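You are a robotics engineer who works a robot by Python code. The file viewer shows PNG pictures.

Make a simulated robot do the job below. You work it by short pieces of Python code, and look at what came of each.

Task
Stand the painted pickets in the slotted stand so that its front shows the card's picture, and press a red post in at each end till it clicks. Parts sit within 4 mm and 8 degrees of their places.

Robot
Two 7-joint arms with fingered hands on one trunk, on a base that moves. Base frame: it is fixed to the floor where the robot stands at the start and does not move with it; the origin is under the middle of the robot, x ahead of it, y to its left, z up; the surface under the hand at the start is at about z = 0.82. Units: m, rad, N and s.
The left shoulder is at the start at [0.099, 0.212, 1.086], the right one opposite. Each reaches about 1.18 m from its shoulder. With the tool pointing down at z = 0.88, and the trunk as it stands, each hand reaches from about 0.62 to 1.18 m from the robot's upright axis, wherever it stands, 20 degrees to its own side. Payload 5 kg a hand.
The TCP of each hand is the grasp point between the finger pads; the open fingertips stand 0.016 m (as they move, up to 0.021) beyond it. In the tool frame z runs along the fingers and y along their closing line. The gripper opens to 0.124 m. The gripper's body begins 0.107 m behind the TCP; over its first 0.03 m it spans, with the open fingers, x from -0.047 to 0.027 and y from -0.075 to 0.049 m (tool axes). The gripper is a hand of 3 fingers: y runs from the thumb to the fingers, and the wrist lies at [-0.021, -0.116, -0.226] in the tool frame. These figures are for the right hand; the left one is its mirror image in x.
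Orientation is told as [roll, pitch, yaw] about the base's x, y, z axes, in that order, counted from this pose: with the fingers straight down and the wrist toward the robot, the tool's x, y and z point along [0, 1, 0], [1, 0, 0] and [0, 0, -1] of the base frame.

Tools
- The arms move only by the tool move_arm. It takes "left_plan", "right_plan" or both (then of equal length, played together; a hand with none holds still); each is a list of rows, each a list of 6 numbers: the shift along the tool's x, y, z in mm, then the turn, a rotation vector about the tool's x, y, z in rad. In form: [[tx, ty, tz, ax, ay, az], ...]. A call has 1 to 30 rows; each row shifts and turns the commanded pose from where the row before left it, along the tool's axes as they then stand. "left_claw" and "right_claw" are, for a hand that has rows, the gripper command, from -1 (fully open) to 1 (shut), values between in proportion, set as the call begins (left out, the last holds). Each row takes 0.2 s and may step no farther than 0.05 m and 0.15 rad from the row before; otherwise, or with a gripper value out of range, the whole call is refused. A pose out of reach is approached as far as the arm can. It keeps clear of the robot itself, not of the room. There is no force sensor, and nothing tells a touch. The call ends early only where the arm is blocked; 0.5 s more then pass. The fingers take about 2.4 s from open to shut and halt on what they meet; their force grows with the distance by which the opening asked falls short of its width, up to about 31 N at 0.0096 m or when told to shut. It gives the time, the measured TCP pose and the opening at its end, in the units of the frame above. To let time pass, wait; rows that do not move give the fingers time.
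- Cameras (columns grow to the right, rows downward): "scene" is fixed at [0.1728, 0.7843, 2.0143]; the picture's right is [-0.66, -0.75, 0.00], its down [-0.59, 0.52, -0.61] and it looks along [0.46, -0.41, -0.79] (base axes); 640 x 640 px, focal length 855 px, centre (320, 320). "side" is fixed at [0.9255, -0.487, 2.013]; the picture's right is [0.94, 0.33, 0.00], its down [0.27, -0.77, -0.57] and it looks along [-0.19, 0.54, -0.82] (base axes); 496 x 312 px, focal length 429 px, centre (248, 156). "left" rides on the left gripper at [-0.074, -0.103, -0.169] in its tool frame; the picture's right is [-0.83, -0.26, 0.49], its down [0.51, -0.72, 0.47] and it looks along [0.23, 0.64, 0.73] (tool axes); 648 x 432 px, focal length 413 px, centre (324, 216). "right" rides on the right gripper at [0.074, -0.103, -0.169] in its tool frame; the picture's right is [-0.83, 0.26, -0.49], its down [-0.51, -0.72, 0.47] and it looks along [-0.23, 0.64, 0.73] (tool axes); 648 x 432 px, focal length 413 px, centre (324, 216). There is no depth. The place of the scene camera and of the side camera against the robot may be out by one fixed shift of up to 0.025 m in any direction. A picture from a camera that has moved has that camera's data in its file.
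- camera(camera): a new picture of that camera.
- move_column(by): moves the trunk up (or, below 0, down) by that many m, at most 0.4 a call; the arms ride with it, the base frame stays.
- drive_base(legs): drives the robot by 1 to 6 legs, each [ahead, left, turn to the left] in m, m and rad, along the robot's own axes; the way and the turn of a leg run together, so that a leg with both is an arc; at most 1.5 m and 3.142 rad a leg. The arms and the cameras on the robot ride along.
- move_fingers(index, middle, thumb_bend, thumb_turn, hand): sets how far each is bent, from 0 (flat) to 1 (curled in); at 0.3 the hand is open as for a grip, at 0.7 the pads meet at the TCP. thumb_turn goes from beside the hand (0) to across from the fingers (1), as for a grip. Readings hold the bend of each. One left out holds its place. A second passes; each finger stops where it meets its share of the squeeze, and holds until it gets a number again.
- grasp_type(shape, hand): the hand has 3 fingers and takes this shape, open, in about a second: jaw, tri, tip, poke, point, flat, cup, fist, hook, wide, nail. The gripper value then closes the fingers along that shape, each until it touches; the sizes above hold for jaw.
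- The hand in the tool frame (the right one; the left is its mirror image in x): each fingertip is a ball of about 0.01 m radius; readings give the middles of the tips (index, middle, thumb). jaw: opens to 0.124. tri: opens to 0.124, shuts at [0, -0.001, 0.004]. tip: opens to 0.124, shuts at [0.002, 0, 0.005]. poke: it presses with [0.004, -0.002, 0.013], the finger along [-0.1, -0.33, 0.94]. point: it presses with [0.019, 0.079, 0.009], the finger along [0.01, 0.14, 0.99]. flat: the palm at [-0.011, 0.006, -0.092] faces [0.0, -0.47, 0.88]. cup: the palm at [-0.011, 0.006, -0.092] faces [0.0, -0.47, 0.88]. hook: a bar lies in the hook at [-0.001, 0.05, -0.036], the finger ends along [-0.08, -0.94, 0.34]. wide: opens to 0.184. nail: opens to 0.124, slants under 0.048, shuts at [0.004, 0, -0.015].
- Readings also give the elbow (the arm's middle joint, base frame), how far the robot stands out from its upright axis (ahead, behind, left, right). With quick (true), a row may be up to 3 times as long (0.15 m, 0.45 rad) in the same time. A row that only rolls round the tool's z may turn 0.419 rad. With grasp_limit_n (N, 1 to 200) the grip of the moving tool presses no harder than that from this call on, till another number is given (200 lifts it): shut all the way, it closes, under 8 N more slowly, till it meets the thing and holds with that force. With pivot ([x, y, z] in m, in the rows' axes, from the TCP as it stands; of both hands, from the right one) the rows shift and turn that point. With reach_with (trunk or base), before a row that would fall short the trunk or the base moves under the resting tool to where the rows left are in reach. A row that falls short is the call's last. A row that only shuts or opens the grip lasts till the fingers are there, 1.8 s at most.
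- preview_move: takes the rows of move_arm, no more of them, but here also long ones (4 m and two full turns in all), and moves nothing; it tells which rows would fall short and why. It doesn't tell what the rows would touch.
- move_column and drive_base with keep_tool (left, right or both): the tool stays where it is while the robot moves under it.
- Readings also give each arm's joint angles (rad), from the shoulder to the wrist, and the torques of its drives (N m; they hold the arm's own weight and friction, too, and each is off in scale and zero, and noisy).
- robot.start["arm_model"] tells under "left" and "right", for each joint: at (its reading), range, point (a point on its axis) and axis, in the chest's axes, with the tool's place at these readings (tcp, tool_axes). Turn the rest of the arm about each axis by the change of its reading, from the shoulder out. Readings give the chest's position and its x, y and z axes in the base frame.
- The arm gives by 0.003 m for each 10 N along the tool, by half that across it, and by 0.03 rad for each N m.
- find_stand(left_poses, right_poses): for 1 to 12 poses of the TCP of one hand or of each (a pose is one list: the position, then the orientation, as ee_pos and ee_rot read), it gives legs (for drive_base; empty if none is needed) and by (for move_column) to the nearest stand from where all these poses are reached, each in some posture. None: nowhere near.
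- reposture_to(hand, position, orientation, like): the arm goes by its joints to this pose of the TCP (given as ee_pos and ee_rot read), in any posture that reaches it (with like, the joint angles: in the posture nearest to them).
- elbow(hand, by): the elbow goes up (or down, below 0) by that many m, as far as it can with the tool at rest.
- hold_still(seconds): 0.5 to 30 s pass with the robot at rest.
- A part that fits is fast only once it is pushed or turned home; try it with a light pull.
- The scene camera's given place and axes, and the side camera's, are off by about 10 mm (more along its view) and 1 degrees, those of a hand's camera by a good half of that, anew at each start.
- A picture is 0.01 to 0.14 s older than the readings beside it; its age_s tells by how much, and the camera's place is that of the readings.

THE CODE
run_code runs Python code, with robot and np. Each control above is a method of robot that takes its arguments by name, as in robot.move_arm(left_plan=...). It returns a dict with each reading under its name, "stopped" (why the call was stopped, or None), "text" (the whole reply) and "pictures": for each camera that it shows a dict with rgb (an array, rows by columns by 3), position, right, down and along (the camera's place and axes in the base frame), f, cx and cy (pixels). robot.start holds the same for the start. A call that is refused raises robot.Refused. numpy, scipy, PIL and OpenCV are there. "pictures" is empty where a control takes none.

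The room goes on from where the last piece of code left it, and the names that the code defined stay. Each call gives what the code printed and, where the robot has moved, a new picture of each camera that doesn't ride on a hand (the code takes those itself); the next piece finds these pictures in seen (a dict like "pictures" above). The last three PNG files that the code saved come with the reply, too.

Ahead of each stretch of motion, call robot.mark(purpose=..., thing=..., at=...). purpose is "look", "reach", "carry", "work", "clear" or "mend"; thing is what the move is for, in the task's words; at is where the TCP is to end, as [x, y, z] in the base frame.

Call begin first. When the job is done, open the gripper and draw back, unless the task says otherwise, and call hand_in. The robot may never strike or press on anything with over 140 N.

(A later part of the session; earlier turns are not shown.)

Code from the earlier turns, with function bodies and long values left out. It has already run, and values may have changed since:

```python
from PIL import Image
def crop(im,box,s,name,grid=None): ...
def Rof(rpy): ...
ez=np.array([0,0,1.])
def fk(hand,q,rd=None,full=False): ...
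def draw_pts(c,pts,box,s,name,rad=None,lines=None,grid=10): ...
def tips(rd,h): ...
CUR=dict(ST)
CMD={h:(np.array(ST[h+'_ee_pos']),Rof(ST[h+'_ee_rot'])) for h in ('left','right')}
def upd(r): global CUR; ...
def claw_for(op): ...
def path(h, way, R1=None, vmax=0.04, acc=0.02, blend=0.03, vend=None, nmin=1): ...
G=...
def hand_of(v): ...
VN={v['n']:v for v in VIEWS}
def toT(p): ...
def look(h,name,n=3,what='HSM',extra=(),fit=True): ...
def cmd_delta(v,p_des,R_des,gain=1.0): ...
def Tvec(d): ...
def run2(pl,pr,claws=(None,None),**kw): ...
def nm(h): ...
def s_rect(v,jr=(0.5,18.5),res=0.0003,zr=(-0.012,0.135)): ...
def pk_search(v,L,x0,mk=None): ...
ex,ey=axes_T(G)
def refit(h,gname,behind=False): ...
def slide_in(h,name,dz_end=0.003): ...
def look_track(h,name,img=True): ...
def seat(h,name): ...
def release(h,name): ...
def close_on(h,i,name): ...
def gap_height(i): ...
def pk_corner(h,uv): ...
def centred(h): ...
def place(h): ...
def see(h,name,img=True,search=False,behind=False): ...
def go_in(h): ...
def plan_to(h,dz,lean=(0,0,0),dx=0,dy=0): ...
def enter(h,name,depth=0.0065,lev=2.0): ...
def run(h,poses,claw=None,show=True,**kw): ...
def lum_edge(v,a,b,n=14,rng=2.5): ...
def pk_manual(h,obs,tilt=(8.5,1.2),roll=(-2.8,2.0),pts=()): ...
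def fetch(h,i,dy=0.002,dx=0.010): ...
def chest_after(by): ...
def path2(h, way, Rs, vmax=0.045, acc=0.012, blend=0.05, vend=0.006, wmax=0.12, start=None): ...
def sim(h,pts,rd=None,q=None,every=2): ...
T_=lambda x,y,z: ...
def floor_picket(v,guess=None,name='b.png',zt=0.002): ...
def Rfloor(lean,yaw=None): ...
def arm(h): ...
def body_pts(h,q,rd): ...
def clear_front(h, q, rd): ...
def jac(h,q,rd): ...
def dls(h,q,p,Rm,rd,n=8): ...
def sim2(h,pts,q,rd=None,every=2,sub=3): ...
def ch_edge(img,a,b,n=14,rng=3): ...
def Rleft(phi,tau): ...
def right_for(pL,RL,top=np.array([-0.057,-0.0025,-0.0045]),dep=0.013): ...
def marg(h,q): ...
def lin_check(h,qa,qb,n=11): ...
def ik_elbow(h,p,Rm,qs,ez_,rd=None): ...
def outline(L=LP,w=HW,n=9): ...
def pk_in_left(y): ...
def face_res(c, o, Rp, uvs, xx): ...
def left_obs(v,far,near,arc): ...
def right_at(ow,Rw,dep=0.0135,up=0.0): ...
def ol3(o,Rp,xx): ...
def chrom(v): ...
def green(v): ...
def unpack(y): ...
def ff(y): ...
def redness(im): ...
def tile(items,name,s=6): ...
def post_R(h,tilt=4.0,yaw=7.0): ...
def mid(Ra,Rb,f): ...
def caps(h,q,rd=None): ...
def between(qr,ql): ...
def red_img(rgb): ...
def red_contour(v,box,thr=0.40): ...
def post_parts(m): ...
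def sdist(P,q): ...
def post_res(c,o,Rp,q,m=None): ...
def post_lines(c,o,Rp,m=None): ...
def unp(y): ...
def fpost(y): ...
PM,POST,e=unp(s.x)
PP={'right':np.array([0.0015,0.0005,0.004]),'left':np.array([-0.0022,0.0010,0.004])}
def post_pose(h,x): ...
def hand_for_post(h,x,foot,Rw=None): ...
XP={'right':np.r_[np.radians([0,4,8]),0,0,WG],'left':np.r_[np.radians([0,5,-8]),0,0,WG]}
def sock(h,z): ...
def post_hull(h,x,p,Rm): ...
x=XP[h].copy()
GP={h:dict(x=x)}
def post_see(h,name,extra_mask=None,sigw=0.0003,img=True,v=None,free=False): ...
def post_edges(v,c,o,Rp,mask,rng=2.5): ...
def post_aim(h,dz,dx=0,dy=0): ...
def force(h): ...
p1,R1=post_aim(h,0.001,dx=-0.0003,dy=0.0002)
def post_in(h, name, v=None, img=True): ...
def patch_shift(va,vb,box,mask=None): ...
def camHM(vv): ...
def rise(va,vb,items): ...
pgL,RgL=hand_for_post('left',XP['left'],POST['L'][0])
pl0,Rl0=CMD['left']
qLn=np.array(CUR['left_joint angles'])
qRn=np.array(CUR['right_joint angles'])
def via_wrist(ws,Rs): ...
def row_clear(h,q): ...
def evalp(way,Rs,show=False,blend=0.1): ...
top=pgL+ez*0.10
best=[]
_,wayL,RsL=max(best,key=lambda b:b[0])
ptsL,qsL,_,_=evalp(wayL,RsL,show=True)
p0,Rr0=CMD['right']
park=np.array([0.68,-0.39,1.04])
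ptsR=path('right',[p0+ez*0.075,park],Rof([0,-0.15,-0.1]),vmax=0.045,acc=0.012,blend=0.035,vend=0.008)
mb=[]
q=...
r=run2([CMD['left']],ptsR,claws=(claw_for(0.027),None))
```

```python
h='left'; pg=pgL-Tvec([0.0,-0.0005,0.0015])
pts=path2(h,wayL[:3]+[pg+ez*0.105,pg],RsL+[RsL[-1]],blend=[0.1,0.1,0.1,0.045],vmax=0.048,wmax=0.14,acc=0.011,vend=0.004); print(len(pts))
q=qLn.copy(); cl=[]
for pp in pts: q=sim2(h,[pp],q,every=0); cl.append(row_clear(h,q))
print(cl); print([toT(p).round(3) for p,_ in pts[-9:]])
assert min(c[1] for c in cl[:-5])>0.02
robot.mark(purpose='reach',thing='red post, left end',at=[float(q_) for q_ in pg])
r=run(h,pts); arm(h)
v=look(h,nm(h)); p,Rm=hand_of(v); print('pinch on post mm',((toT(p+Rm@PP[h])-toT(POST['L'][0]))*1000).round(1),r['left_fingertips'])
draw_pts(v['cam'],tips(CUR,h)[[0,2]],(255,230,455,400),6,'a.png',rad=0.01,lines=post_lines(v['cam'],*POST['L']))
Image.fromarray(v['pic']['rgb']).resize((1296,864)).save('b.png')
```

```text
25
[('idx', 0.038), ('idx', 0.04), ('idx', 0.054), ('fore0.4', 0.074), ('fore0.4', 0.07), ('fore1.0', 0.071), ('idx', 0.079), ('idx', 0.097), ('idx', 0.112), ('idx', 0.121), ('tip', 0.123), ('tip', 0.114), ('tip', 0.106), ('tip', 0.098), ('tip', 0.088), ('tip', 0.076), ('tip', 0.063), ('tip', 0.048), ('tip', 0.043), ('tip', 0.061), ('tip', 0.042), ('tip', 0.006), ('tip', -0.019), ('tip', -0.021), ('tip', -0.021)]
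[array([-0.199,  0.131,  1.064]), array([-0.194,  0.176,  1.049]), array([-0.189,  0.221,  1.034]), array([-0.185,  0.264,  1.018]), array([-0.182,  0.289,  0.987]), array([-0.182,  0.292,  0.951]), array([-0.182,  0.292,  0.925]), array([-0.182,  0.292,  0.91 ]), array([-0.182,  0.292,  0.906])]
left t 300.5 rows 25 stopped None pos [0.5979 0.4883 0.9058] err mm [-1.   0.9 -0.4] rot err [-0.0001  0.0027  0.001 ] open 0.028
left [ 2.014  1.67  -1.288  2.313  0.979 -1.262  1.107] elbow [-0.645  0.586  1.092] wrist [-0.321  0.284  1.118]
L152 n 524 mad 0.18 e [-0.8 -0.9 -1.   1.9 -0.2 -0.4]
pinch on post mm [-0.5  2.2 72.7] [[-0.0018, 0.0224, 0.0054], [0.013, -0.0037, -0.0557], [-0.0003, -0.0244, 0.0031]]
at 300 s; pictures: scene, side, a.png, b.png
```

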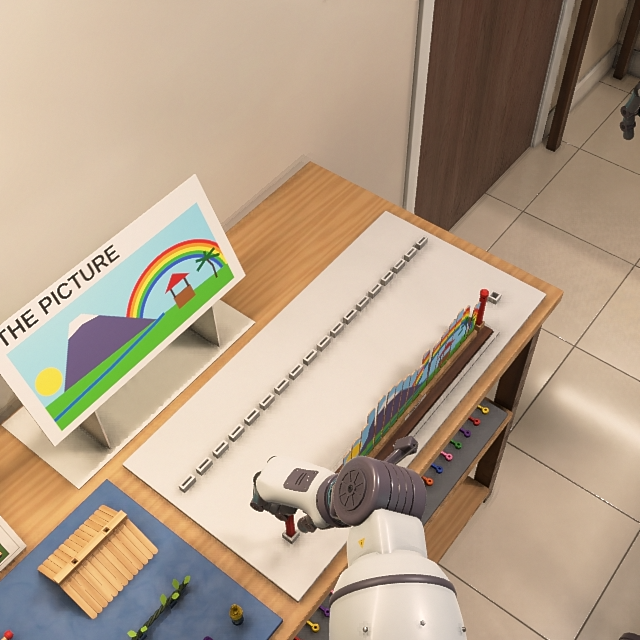

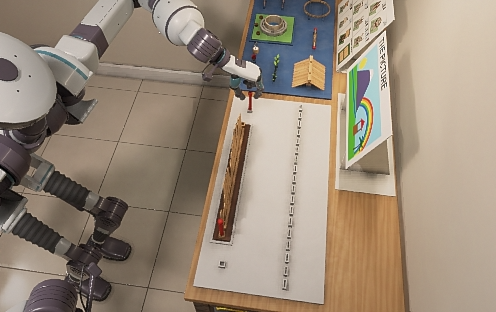

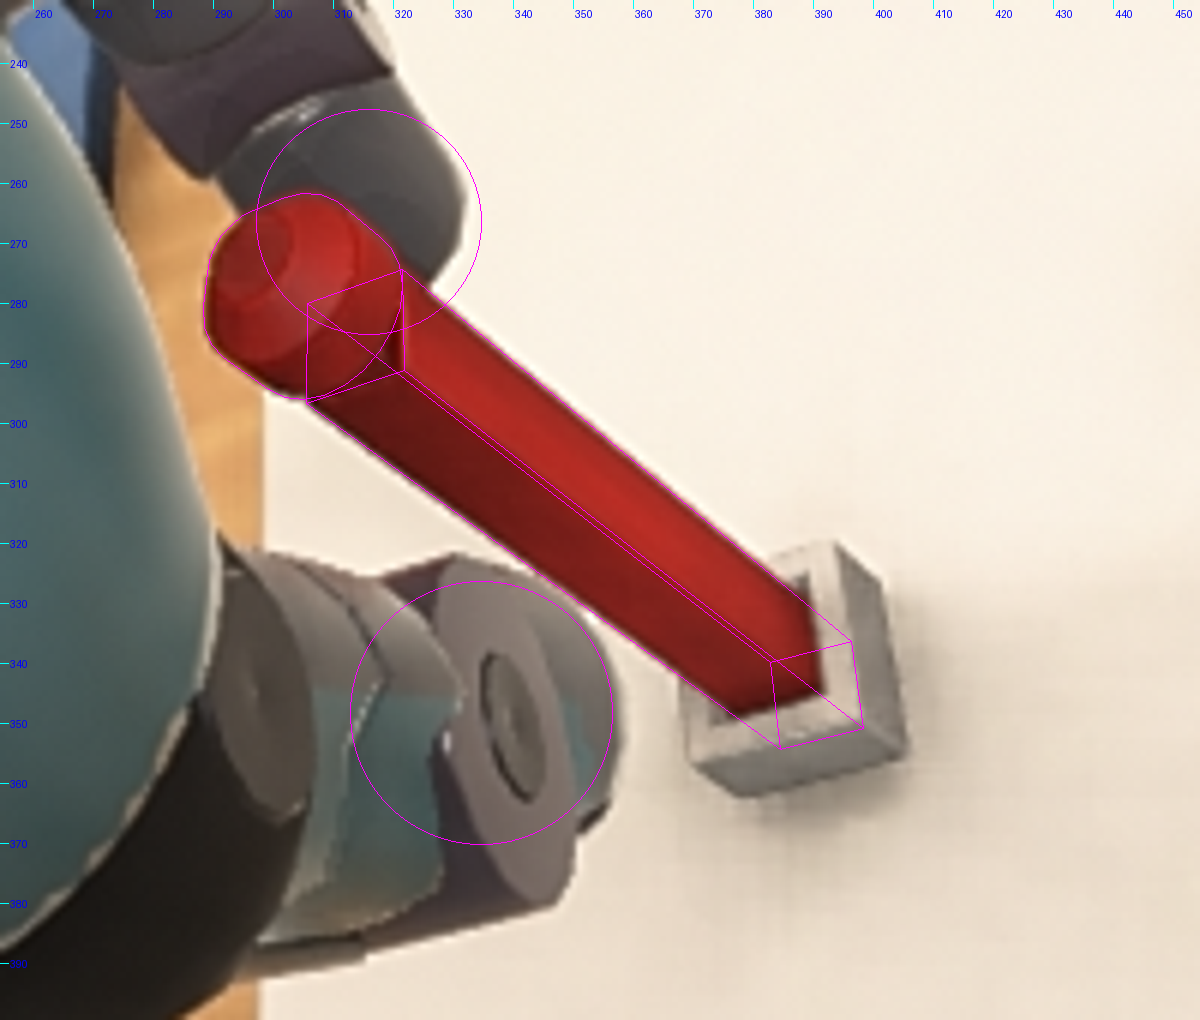

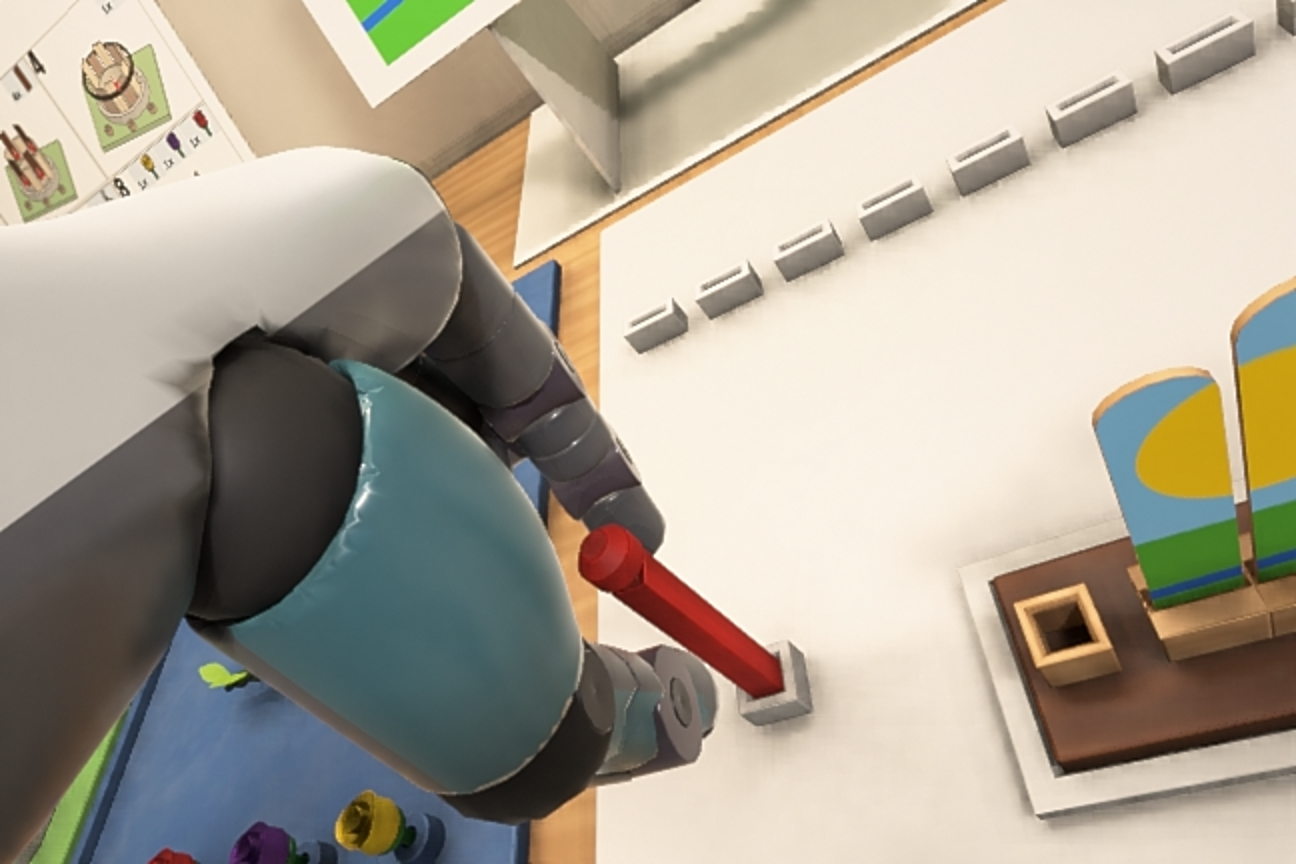

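```python
pc,Rc=CMD[h]; p1=pc+Tvec([0.0005,-0.0021,0.001])
run(h,[(p1,Rc)],show=False)
r=run(h,[(p1,Rc)],claw=1.0,grasp_limit_n=25); print(r['left_opening'],r['left_fingertips'])
v=look(h,nm(h)); p,Rm=hand_of(v); d=toT(p+Rm@PP[h])-toT(POST['L'][0]); print('pinch on post mm',(d*1000).round(1))
draw_pts(v['cam'],tips(CUR,h)[[0,2]],(255,230,455,400),6,'b.png',rad=0.01,lines=post_lines(v['cam'],*POST['L']))
assert abs(d[1])<0.002 and 0.003<r['left_opening']<0.012
x=XP[h].copy(); x[5]=d[2]; GP[h]=dict(x=x); e=p-CMD[h][0]
p1,R1=hand_for_post(h,x,sock(h,G['zs']+0.005)); p1=p1-e*0.7; p0=CMD[h][0]
pts=path(h,[p0+ez*0.048,p1+ez*0.012,p1],R1,vmax=0.03,acc=0.008,blend=[0.025,0.02],vend=0.003)
robot.mark(purpose='carry',thing='red post, left end',at=[float(q_) for q_ in p1-ez*0.020])
r=run(h,pts); print(r['left_fingertips']); arm(h)
v=post_see(h,nm(h)); crop(v['pic']['rgb'],(345,310,425,385),14,'c.png',5)
```

```text
left t 302.9 rows 1 stopped None pos [0.5989 0.4822 0.9058] err mm [-0.9 -3.2 -1.4] rot err [-0.0001  0.0027 -0.003 ] open 0.0059
0.0059 [[-0.0036, 0.0052, 0.0034], [0.0131, -0.0046, -0.0662], [0.0041, -0.007, 0.0009]]
L153 n 545 mad 0.19 e [-0.7 -1.4  0.7  0.3 -1.1  0.6]
pinch on post mm [ 0.5 -4.  72.5]
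Traceback (most recent call last):
  File "code138", line 7, in <module>
    assert abs(d[1])<0.002 and 0.003<r['left_opening']<0.012
           ^^^^^^^^^^^^^^^^^^^^^^^^^^^^^^^^^^^^^^^^^^^^^^^^^
AssertionError
at 303 s; pictures: scene, side, b.png
```

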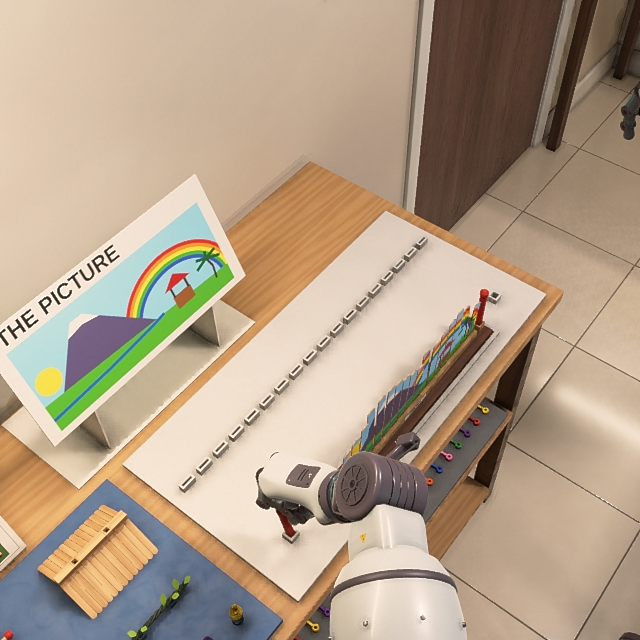

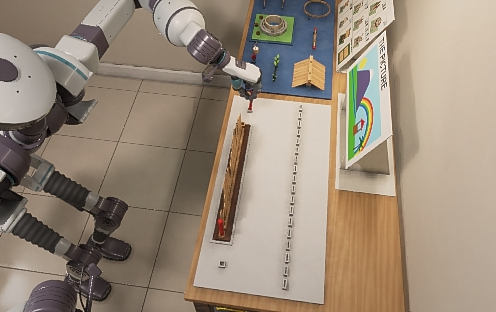

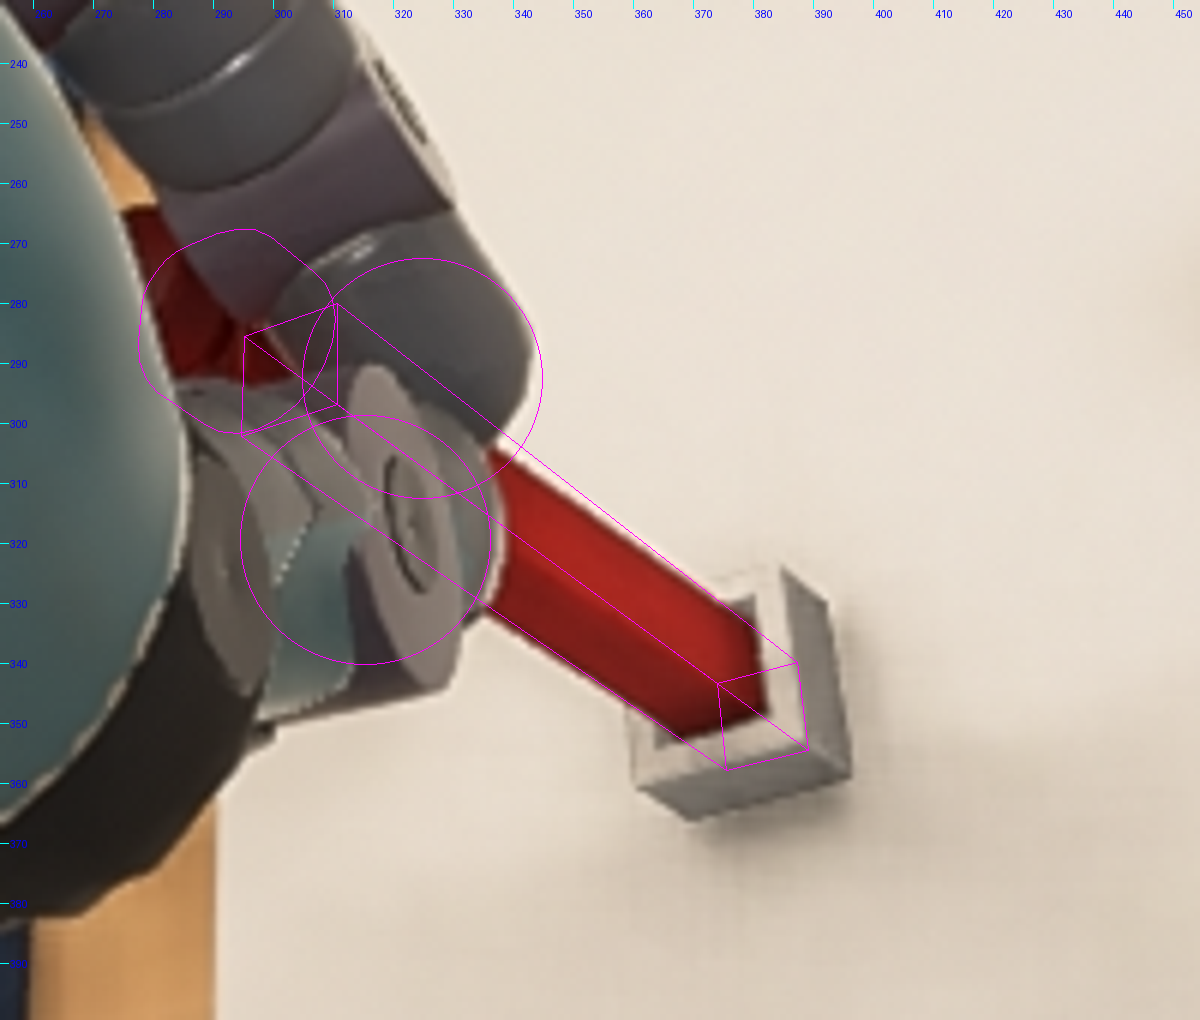

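```python
robot.mark(purpose='mend',thing='red post, left end: grip anew',at=[float(q_) for q_ in CMD[h][0]])
r=run(h,[CMD[h]],claw=claw_for(0.020)); print(r['left_opening'],r['left_fingertips'])
v=look(h,nm(h)); p,Rm=hand_of(v); d=toT(p+Rm@PP[h])-toT(POST['L'][0]); print('pinch on post mm',(d*1000).round(1))
draw_pts(v['cam'],tips(CUR,h)[[0,2]],(255,230,455,400),6,'a.png',rad=0.01,lines=post_lines(v['cam'],*POST['L']))
```

```text
left t 304.4 rows 1 stopped None pos [0.5998 0.4865 0.9061] err mm [ 0.   1.1 -1.1] rot err [ 0.0003  0.0018 -0.001 ] open 0.0206
0.0206 [[-0.0015, 0.0228, 0.0061], [0.0131, -0.0047, -0.0569], [-0.0001, -0.0207, 0.0041]]
L154 n 539 mad 0.16 e [-0.1 -0.5 -0.5  0.3 -0.1  0.2]
pinch on post mm [ 0.4 -0.9 72.8]
at 305 s; pictures: scene, side, a.png
```

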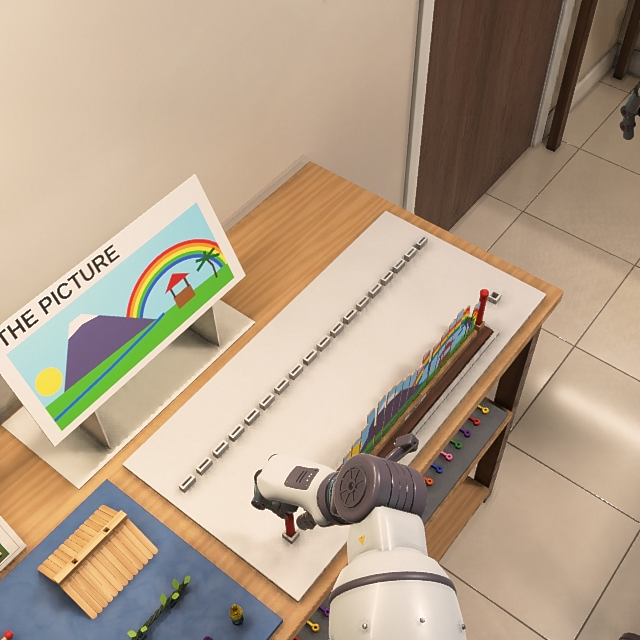

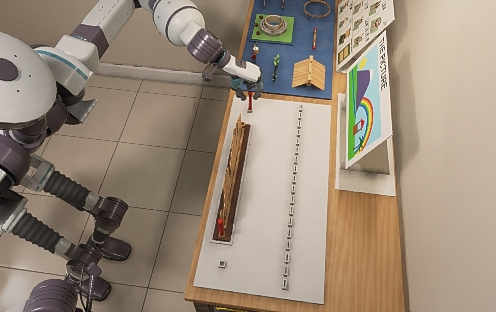

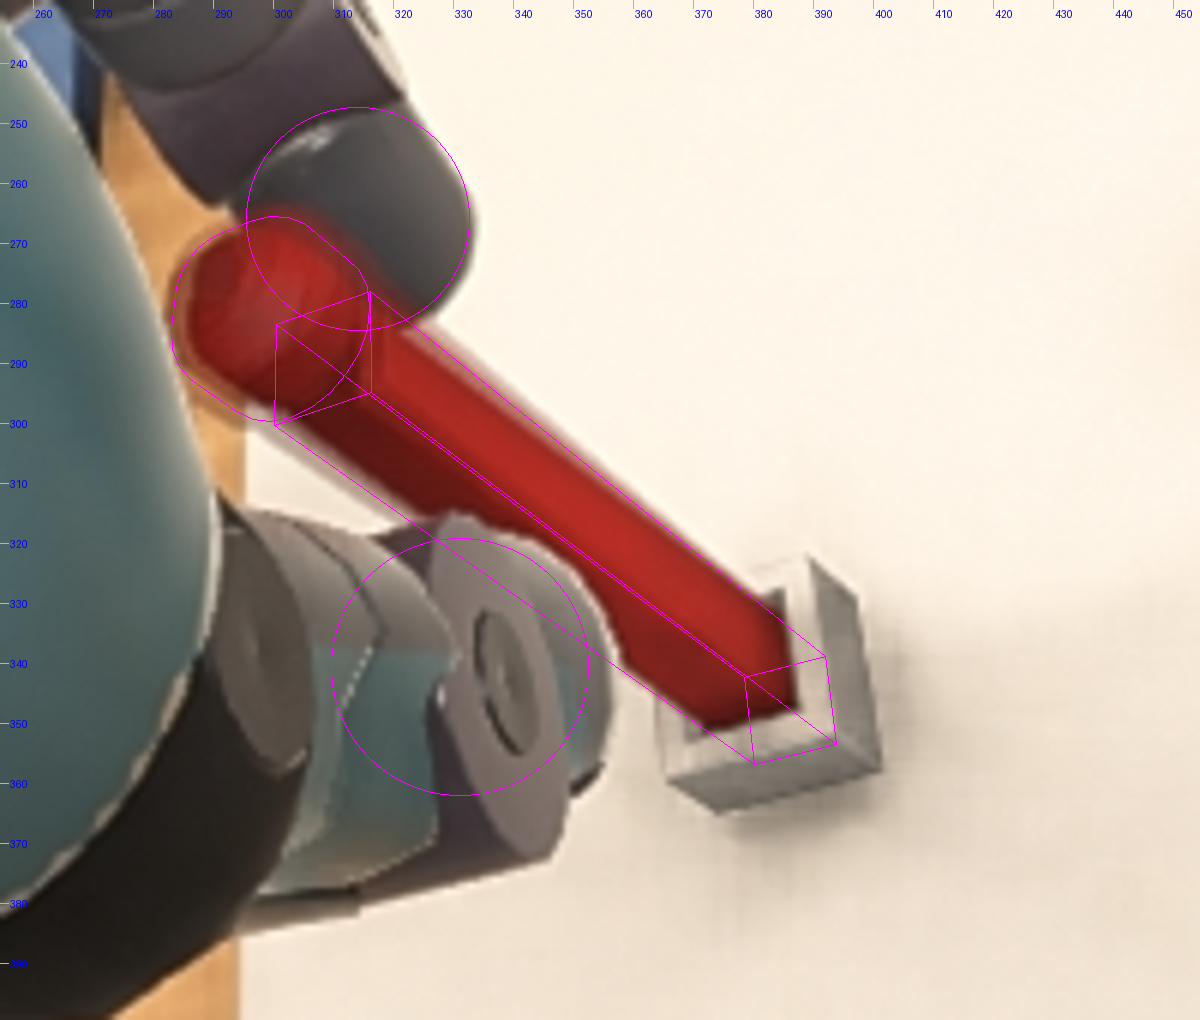

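```python
PP['left']=np.array([-0.0015,0.0005,0.004]); XG=np.r_[np.radians([0,4,-8]),0.0004,0.0,0.0743]
v=look(h,nm(h))
p_des,R_des=hand_for_post(h,XG,POST['L'][0]); p1,R1=cmd_delta(v,p_des,R_des); print('shift',(toT(p1)-toT(CMD[h][0])).round(4))
run(h,path(h,[p1],R1,vmax=0.01,acc=0.004,vend=0.002,nmin=2))
v=look(h,nm(h),n=4); p,Rm=hand_of(v); d=toT(p+Rm@PP[h])-toT(POST['L'][0]); print('pinch on post mm',(d*1000).round(1),CUR['left_fingertips'])
draw_pts(v['cam'],tips(CUR,h)[[0,2]],(255,230,455,400),6,'a.png',rad=0.01,lines=post_lines(v['cam'],*POST['L']))
a=Image.fromarray(VN['R143']['pic']['rgb']).transpose(Image.FLIP_LEFT_RIGHT).crop((248,216,448,386)).resize((900,765),Image.BICUBIC); b=Image.fromarray(v['pic']['rgb']).crop((255,230,455,400)).resize((900,765),Image.BICUBIC)
Image.fromarray(np.hstack([np.array(a),np.array(b)])).save('b.png')
```

```text
L155 n 537 mad 0.13 e [-0.4 -0.4 -0.3  0.   0.2  0.1]
shift [0.0008 0.0003 0.0017]
left t 305.6 rows 2 stopped None pos [0.601  0.4858 0.9084] err mm [ 0.5 -0.  -0.5] rot err [ 0.001   0.0034 -0.0007] open 0.0201
L156 n 520 mad 0.18 e [-0.6  0.  -0.3  0.2 -1.3 -0.4]
pinch on post mm [-0.2 -0.4 75.1] [[-0.0023, 0.02, 0.0053], [0.0131, -0.0047, -0.0569], [-0.0001, -0.0207, 0.0041]]
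at 306 s; pictures: scene, side, a.png, b.png
```

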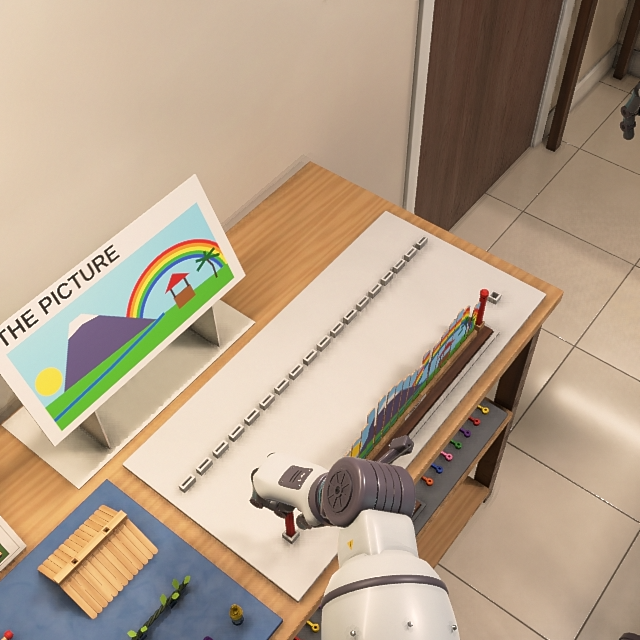

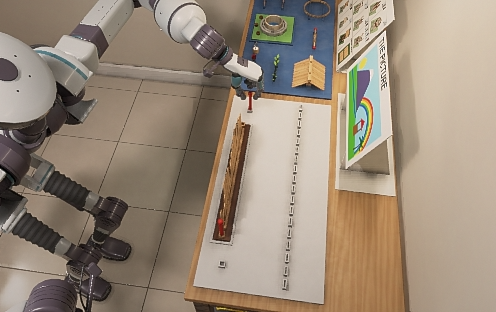

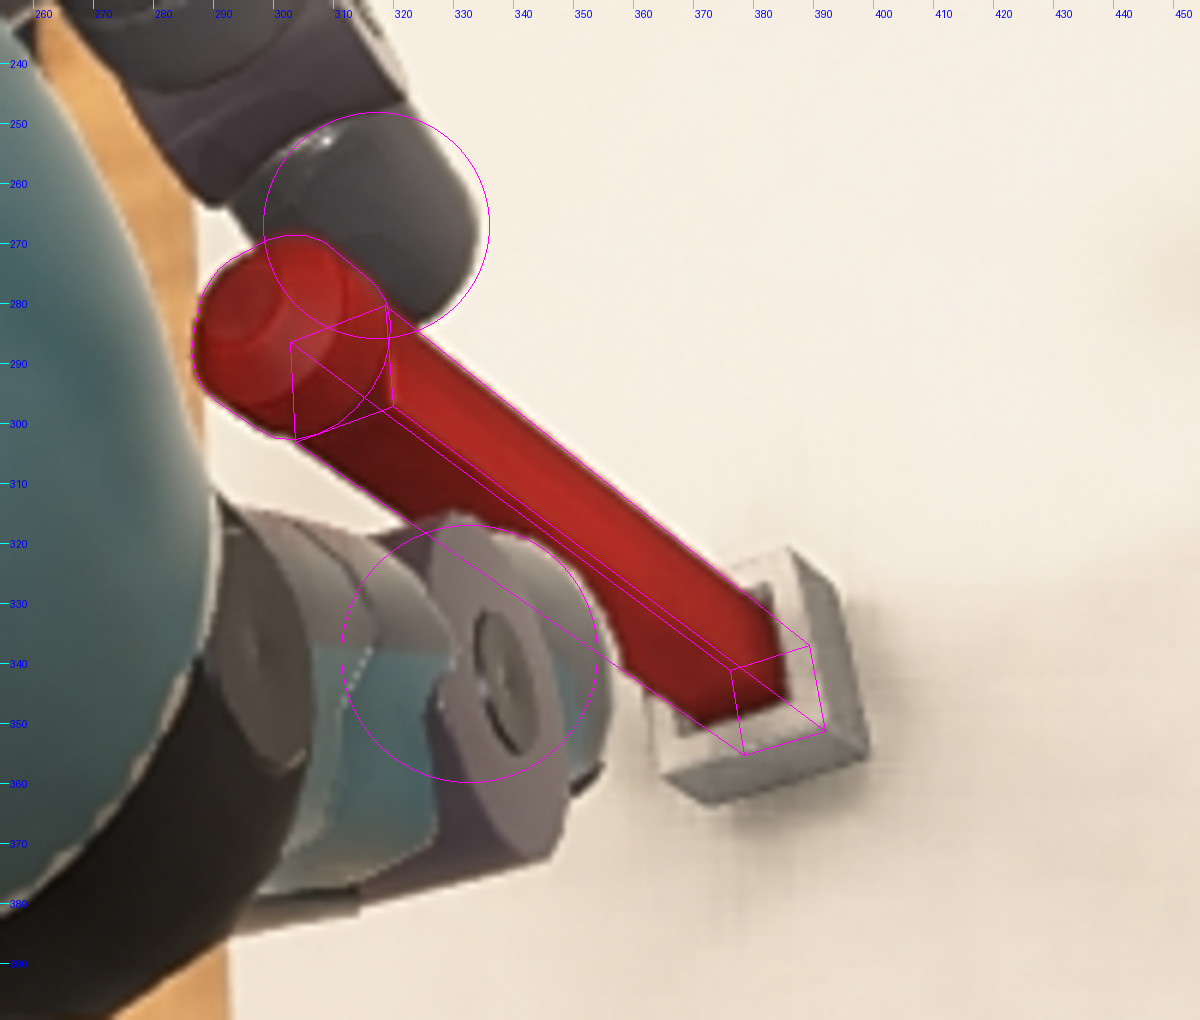

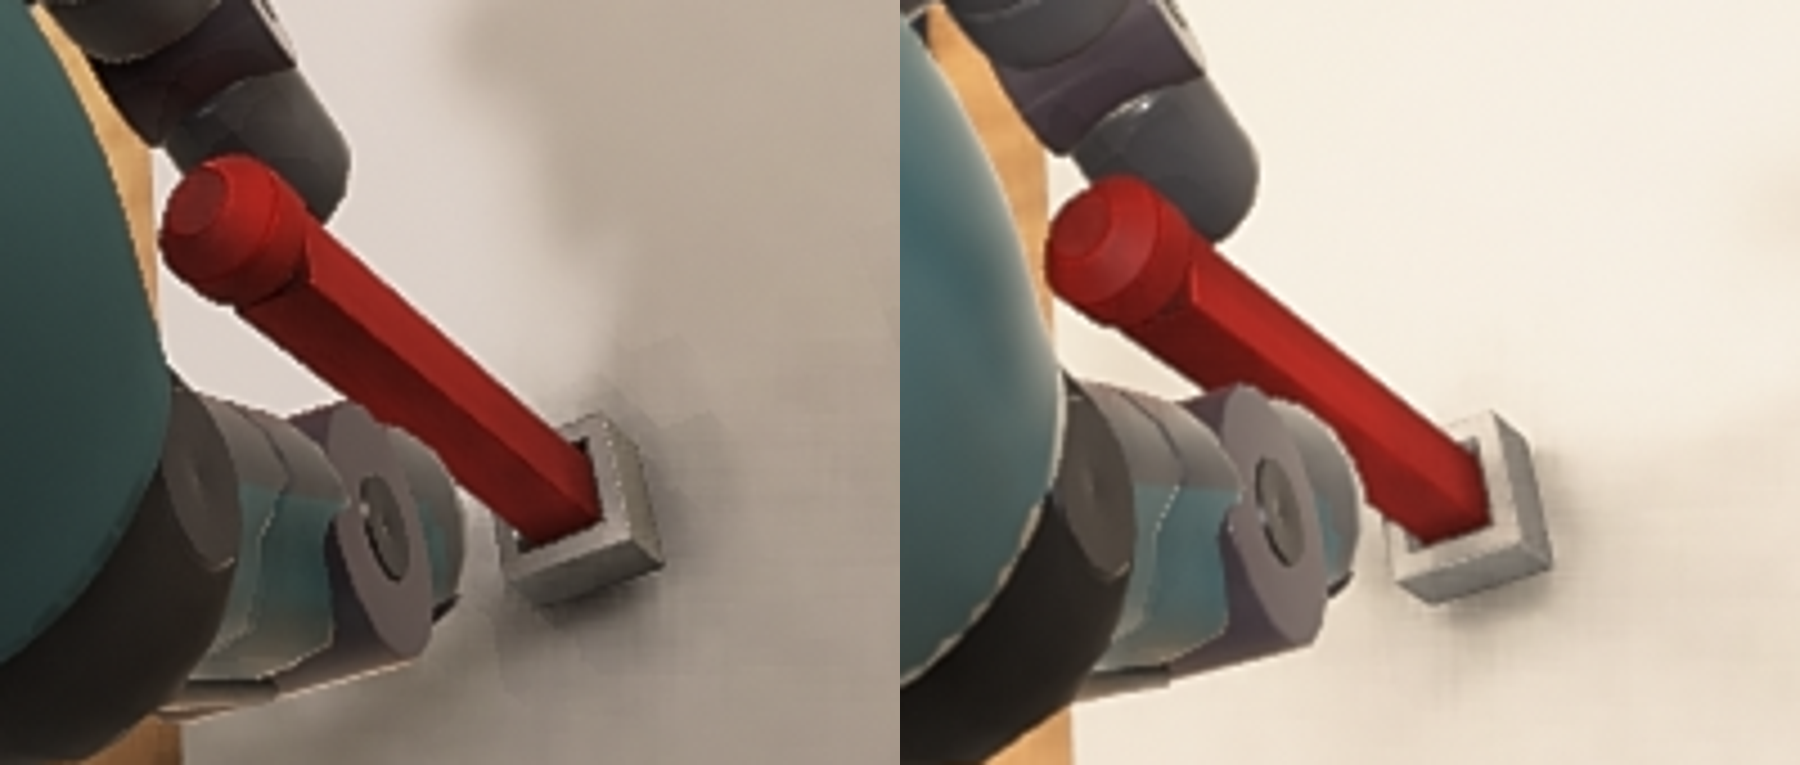

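```python
import inspect
print({k:v for k,v in G.items() if np.size(v)<10}); print(POST); print(PM); print(PP); print(XP); print(XG)
print({k:(list(v.keys()) if isinstance(v,dict) else v) for k,v in GP.items()})
print({k:v for k,v in GP['right'].items() if k in ('x','x0','y')})
```

```text
{'X0': np.float64(0.8310464434154979), 'Y0': np.float64(0.2340415044200116), 'th': np.float64(0.18420554434543035), 'zm': np.float64(0.8298203306351806), 'hp': np.float64(0.03794583165132788), 'hl': np.float64(0.01324756306236542), 'hd': np.float64(0.005156194229085231), 'hh': np.float64(0.013433552207544285), 'mx0': np.float64(-0.24925948839890477), 'mx1': np.float64(0.10904802305207827), 'my0': np.float64(-0.35832834328854185), 'my1': np.float64(0.35760867774888794), 'sx': np.float64(-0.19468870736062519), 'sy': np.float64(-1.3156230036473254e-05), 'sth': np.float64(-0.0004233849857274253), 'sp': np.float64(0.020965013450665575), 'rw': np.float64(0.009023985167262856), 'zr': np.float64(0.8570755356799292), 'so': np.float64(0.2066210687712763), 'sh': np.float64(0.00828415453366926), 'zs': np.float64(0.856991059872697), 'bx': np.float64(0.025678551941446397), 'by': np.float64(0.21955709722058572), 'zb': np.float64(0.8391054830675008), 'wx': np.float64(0.03370372985164172), 'wy': np.float64(0.22794000714473192), 'supx': np.float64(0.9589524070682548), 'supy': np.float64(0.34962635057219316), 'supz': np.float64(0.8237541655695862), 'picTLx': np.float64(0.9669369628830385), 'picTLy': np.float64(0.6734440742840334), 'picTLz': np.float64(1.0875123813656664), 'cbFRx': np.float64(0.9600632732668237), 'cbFRy': np.float64(0.268839461027138), 'cbFRz': np.float64(0.8231900467377137), 'cardLRx': np.float64(0.9700957608640819), 'cardLRy': np.float64(0.27024915528176224), 'cardLRz': np.float64(0.9430170288232977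), 'picLRx': np.float64(0.971833844696063), 'picLRy': np.float64(0.2923780994856794), 'picLRz': np.float64(0.9532079067119624), 'sw': np.float64(0.00269206655938608), 'dv': np.float64(0.0006279917907959758), 'si': np.float64(0.006177159424041963), 'pw': 0.009, 'pt': 0.001, 'mth': 0.0}
{'R': (array([ 0.7073, -0.0834,  0.8298]), array([[ 0.9806, -0.1958, -0.0008],
       [ 0.1958,  0.9806,  0.001 ],
       [ 0.0006, -0.0012,  1.    ]])), 'L': (array([0.6011, 0.4854, 0.8298]), array([[ 0.9864, -0.1643,  0.0034],
       [ 0.1643,  0.9864, -0.0004],
       [-0.0033,  0.001 ,  1.    ]]))}
{'a': 0.0046, 'zs': np.float64(0.08507834699958958), 'r1': np.float64(0.007302904157962911), 'z1': np.float64(0.08940760497123564), 'r2': np.float64(0.007346896524989831), 'z2': np.float64(0.09540263510922949), 'r3': np.float64(0.00409881002299719), 'z3': np.float64(0.09925058255245738)}
{'right': array([0.0015, 0.0005, 0.004 ]), 'left': array([-0.0015,  0.0005,  0.004 ])}
{'right': array([0.    , 0.0698, 0.2094, 0.    , 0.    , 0.074 ]), 'left': array([-0.0262,  0.1047, -0.192 ,  0.    ,  0.    ,  0.074 ])}
[ 0.      0.0698 -0.1396  0.0004  0.      0.0743]
{'right': ['x', 'v', 'd', 'a', 'x0', 'vin', 'y']}
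{'x': array([ 0.0543,  0.1793,  0.2158,  0.0009, -0.0001,  0.0759]), 'x0': array([0.0017, 0.0855, 0.2182, 0.001 , 0.0001, 0.0742]), 'y': array([ 0.0086,  0.0047,  0.0025,  0.0001,  0.0002, -0.0161])}
at 306 s; pictures: none, as the robot has not moved
```

```python
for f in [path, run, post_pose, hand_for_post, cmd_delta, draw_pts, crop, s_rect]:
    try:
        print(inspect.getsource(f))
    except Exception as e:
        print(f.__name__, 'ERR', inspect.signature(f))
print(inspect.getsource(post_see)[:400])
h='left'
pic=robot.camera(camera='left')
im=pic['pictures']['left']['rgb']
from PIL import Image
Image.fromarray(im).save('b.png')
Image.fromarray(im[215:385,265:445]).resize((1080,1020),Image.BICUBIC).save('a.png')
print(CUR['left_fingertips'],CUR['left_ee_pos'],[ (k,CUR[k]) for k in CUR if 'open' in k or 'grip' in k])
```

```text
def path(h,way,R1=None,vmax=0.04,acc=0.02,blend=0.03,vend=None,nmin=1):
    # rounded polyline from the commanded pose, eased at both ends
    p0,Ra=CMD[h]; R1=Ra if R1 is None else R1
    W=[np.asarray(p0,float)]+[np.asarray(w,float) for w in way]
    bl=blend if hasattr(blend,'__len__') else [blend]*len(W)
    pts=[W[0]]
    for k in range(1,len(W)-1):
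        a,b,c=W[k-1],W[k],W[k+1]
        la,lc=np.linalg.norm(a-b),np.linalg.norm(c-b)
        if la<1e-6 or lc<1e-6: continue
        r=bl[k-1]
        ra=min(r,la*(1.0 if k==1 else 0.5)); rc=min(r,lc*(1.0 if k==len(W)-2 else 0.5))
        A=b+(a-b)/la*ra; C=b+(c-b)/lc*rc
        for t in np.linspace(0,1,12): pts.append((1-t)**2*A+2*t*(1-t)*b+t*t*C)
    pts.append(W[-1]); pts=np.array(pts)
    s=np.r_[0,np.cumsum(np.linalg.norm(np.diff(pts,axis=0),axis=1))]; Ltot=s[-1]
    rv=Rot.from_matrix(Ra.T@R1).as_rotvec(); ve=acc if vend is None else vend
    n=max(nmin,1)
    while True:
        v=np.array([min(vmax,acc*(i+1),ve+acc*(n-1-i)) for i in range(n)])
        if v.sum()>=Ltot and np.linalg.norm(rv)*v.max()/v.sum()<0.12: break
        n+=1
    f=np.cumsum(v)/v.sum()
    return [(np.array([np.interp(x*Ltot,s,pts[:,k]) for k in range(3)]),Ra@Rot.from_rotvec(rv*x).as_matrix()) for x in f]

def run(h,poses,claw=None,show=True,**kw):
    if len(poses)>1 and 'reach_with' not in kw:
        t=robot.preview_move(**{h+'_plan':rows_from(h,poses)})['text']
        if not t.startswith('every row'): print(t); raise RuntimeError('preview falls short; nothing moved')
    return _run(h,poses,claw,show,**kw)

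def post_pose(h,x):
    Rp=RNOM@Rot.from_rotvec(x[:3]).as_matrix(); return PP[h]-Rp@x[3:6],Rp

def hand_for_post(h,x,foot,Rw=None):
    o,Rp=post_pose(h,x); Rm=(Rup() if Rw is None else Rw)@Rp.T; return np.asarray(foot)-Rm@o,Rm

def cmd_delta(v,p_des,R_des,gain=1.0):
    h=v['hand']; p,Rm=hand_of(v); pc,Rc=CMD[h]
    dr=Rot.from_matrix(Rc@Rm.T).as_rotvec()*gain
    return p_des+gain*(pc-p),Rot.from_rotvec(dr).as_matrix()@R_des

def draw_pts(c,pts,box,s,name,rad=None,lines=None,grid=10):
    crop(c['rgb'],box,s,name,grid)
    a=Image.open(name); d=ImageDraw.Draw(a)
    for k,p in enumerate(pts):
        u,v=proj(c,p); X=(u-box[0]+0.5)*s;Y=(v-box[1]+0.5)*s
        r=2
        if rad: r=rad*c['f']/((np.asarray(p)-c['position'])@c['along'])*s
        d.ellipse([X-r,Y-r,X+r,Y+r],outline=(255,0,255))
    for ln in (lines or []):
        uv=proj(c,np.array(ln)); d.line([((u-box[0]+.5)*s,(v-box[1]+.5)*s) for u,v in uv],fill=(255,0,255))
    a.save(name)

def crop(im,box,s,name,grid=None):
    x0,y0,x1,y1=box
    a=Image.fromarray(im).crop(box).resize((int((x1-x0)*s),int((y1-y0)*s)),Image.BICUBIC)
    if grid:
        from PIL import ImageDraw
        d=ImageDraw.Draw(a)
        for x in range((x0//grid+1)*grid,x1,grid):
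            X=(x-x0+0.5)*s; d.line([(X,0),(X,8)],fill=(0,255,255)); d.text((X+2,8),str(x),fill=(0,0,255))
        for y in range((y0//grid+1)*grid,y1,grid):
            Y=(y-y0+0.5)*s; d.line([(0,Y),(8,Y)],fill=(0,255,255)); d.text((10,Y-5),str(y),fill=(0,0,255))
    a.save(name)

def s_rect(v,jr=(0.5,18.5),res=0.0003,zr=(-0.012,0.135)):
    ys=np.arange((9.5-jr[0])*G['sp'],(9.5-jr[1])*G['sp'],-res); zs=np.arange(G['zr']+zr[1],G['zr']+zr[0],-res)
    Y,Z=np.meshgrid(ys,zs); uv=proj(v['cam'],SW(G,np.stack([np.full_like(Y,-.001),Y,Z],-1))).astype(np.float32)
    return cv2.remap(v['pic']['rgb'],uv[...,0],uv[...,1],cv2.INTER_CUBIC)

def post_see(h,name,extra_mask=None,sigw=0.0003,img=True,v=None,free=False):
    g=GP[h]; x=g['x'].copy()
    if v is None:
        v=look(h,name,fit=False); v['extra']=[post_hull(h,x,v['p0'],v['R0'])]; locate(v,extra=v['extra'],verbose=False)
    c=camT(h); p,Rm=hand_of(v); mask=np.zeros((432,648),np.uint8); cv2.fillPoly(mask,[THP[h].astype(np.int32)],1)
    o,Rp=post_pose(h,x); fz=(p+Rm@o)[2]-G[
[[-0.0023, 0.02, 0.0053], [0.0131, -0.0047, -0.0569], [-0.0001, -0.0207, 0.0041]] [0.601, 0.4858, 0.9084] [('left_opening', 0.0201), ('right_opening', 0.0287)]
at 306 s; pictures: b.png, a.png
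```

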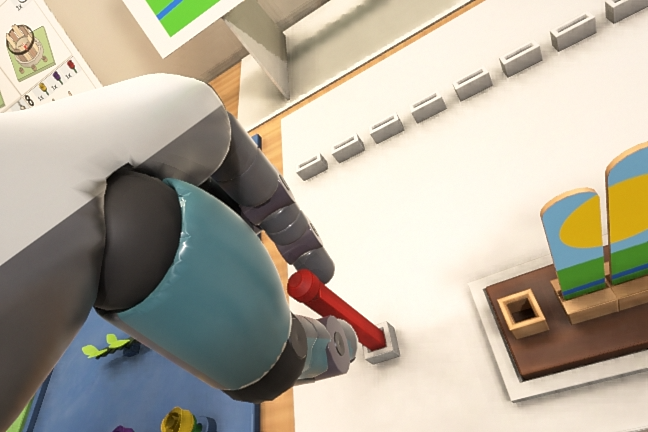

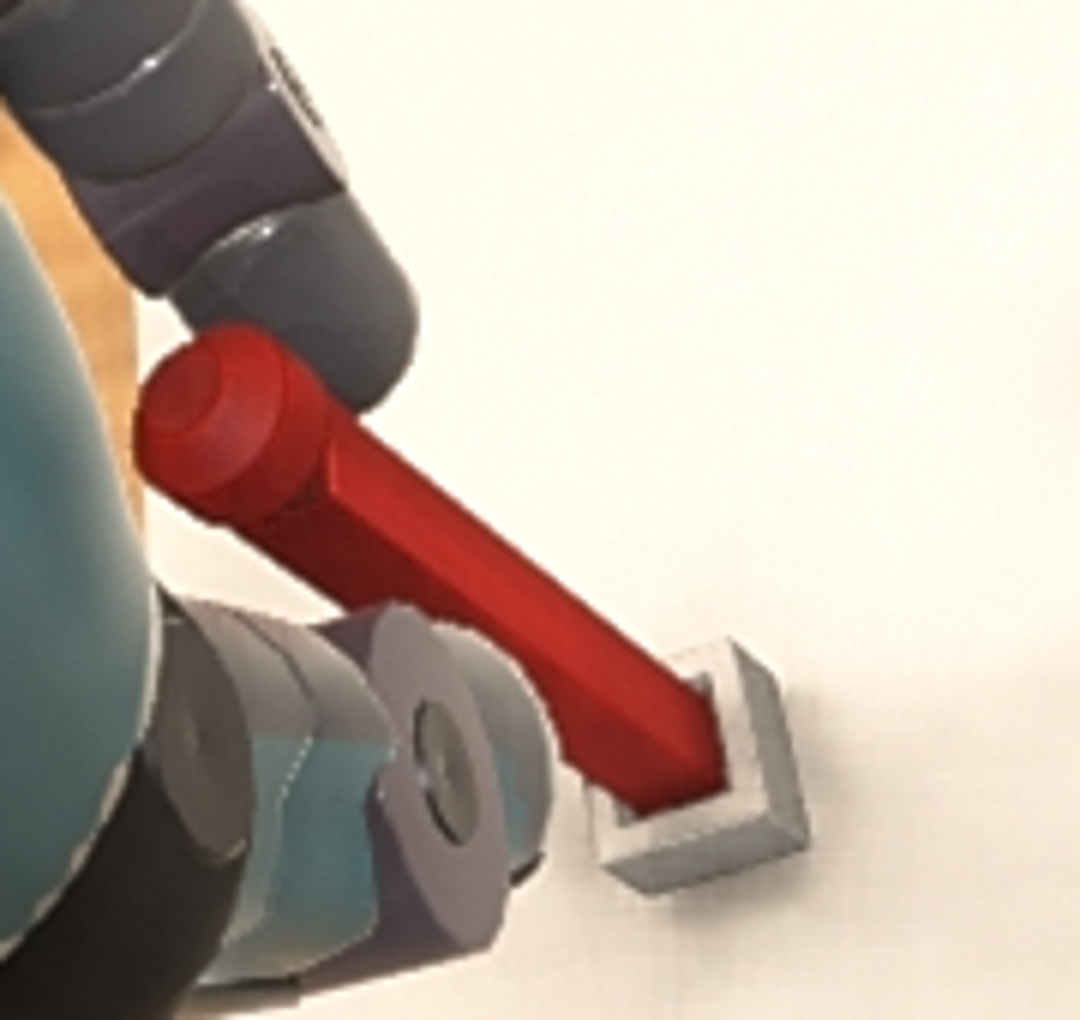

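```python
h='left'
p,R=CMD[h]
robot.mark(purpose='mend',thing='left red post',at=(p+ey*0.0013).round(4).tolist())
r=run(h,[(p+ey*0.0013,R)],show=True)
v=look(h,nm(h),fit=False)
im=v['pic']['rgb']
Image.fromarray(im[215:385,265:445]).resize((900,850),Image.BICUBIC).save('a.png')
print(CUR['left_fingertips'],CUR['left_ee_pos'], CMD[h][0])
print([k for k in VN if k.startswith('R')][-30:])
```

```text
left t 306.1 rows 1 stopped None pos [0.6    0.4869 0.9082] err mm [-0.2 -0.2 -0.7] rot err [0.001  0.0034 0.0013] open 0.0201
[[-0.0023, 0.02, 0.0053], [0.0131, -0.0047, -0.0569], [-0.0001, -0.0207, 0.0041]] [0.6, 0.4869, 0.9082] [0.6002 0.4871 0.9089]
['R44', 'R45', 'R46', 'R47a', 'R47b', 'R48', 'R49', 'R50', 'R51', 'R52a', 'R52b', 'R130', 'R132', 'R134', 'R136', 'R137', 'R138', 'R139', 'R140', 'R141', 'R142', 'R143', 'R144', 'R145', 'R146', 'R147', 'R148', 'R149', 'R150', 'R151']
at 306 s; pictures: scene, side, a.png
```

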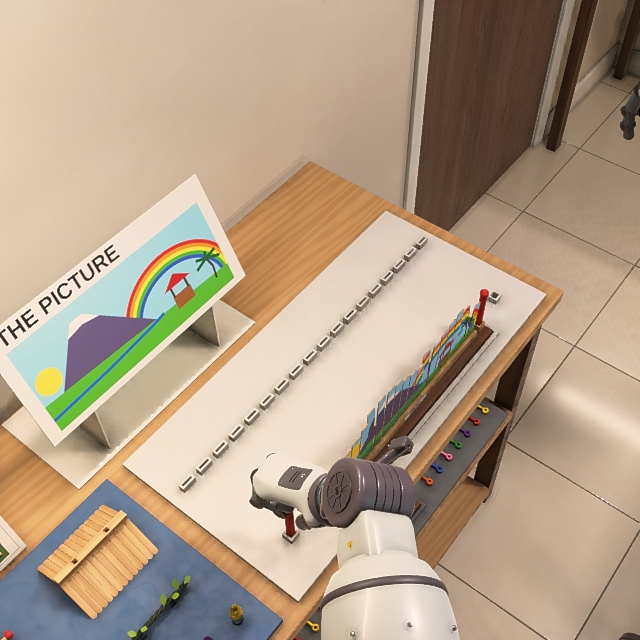

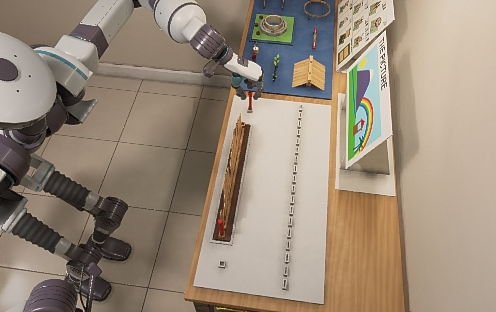

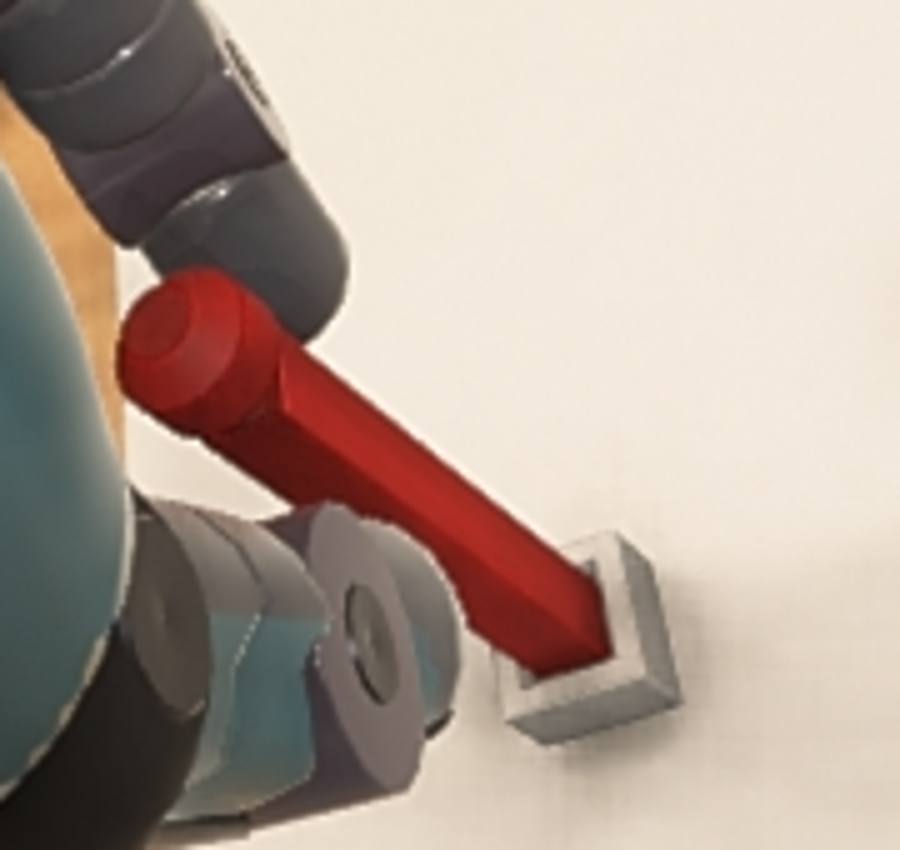

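```python
h='left'
p,R=CMD[h]
robot.mark(purpose='reach',thing='left red post',at=p.round(4).tolist())
r=run(h,[(p,R)],claw=1.0,show=True,grasp_limit_n=14)
print(CUR['left_fingertips'],CUR['left_opening'])
v=look(h,nm(h),fit=False)
im=v['pic']['rgb']
A=Image.fromarray(im[215:385,265:445]).resize((720,680),Image.BICUBIC)
ims=[A]
for k in ['R139','R140']:
    ims.append(Image.fromarray(np.ascontiguousarray(VN[k]['pic']['rgb'][:,::-1][205:375,258:438])).resize((720,680),Image.BICUBIC))
W=Image.new('RGB',(720*3,680))
for i,a in enumerate(ims): W.paste(a,(720*i,0))
W.save('a.png')
```

```text
left t 307.3 rows 1 stopped None pos [0.5994 0.4871 0.9081] err mm [-0.8  0.  -0.8] rot err [0.001  0.0034 0.0013] open 0.0069
[[-0.0038, 0.01, 0.0058], [0.013, -0.0046, -0.0603], [0.0, -0.0123, 0.0026]] 0.0069
at 307 s; pictures: scene, side
```

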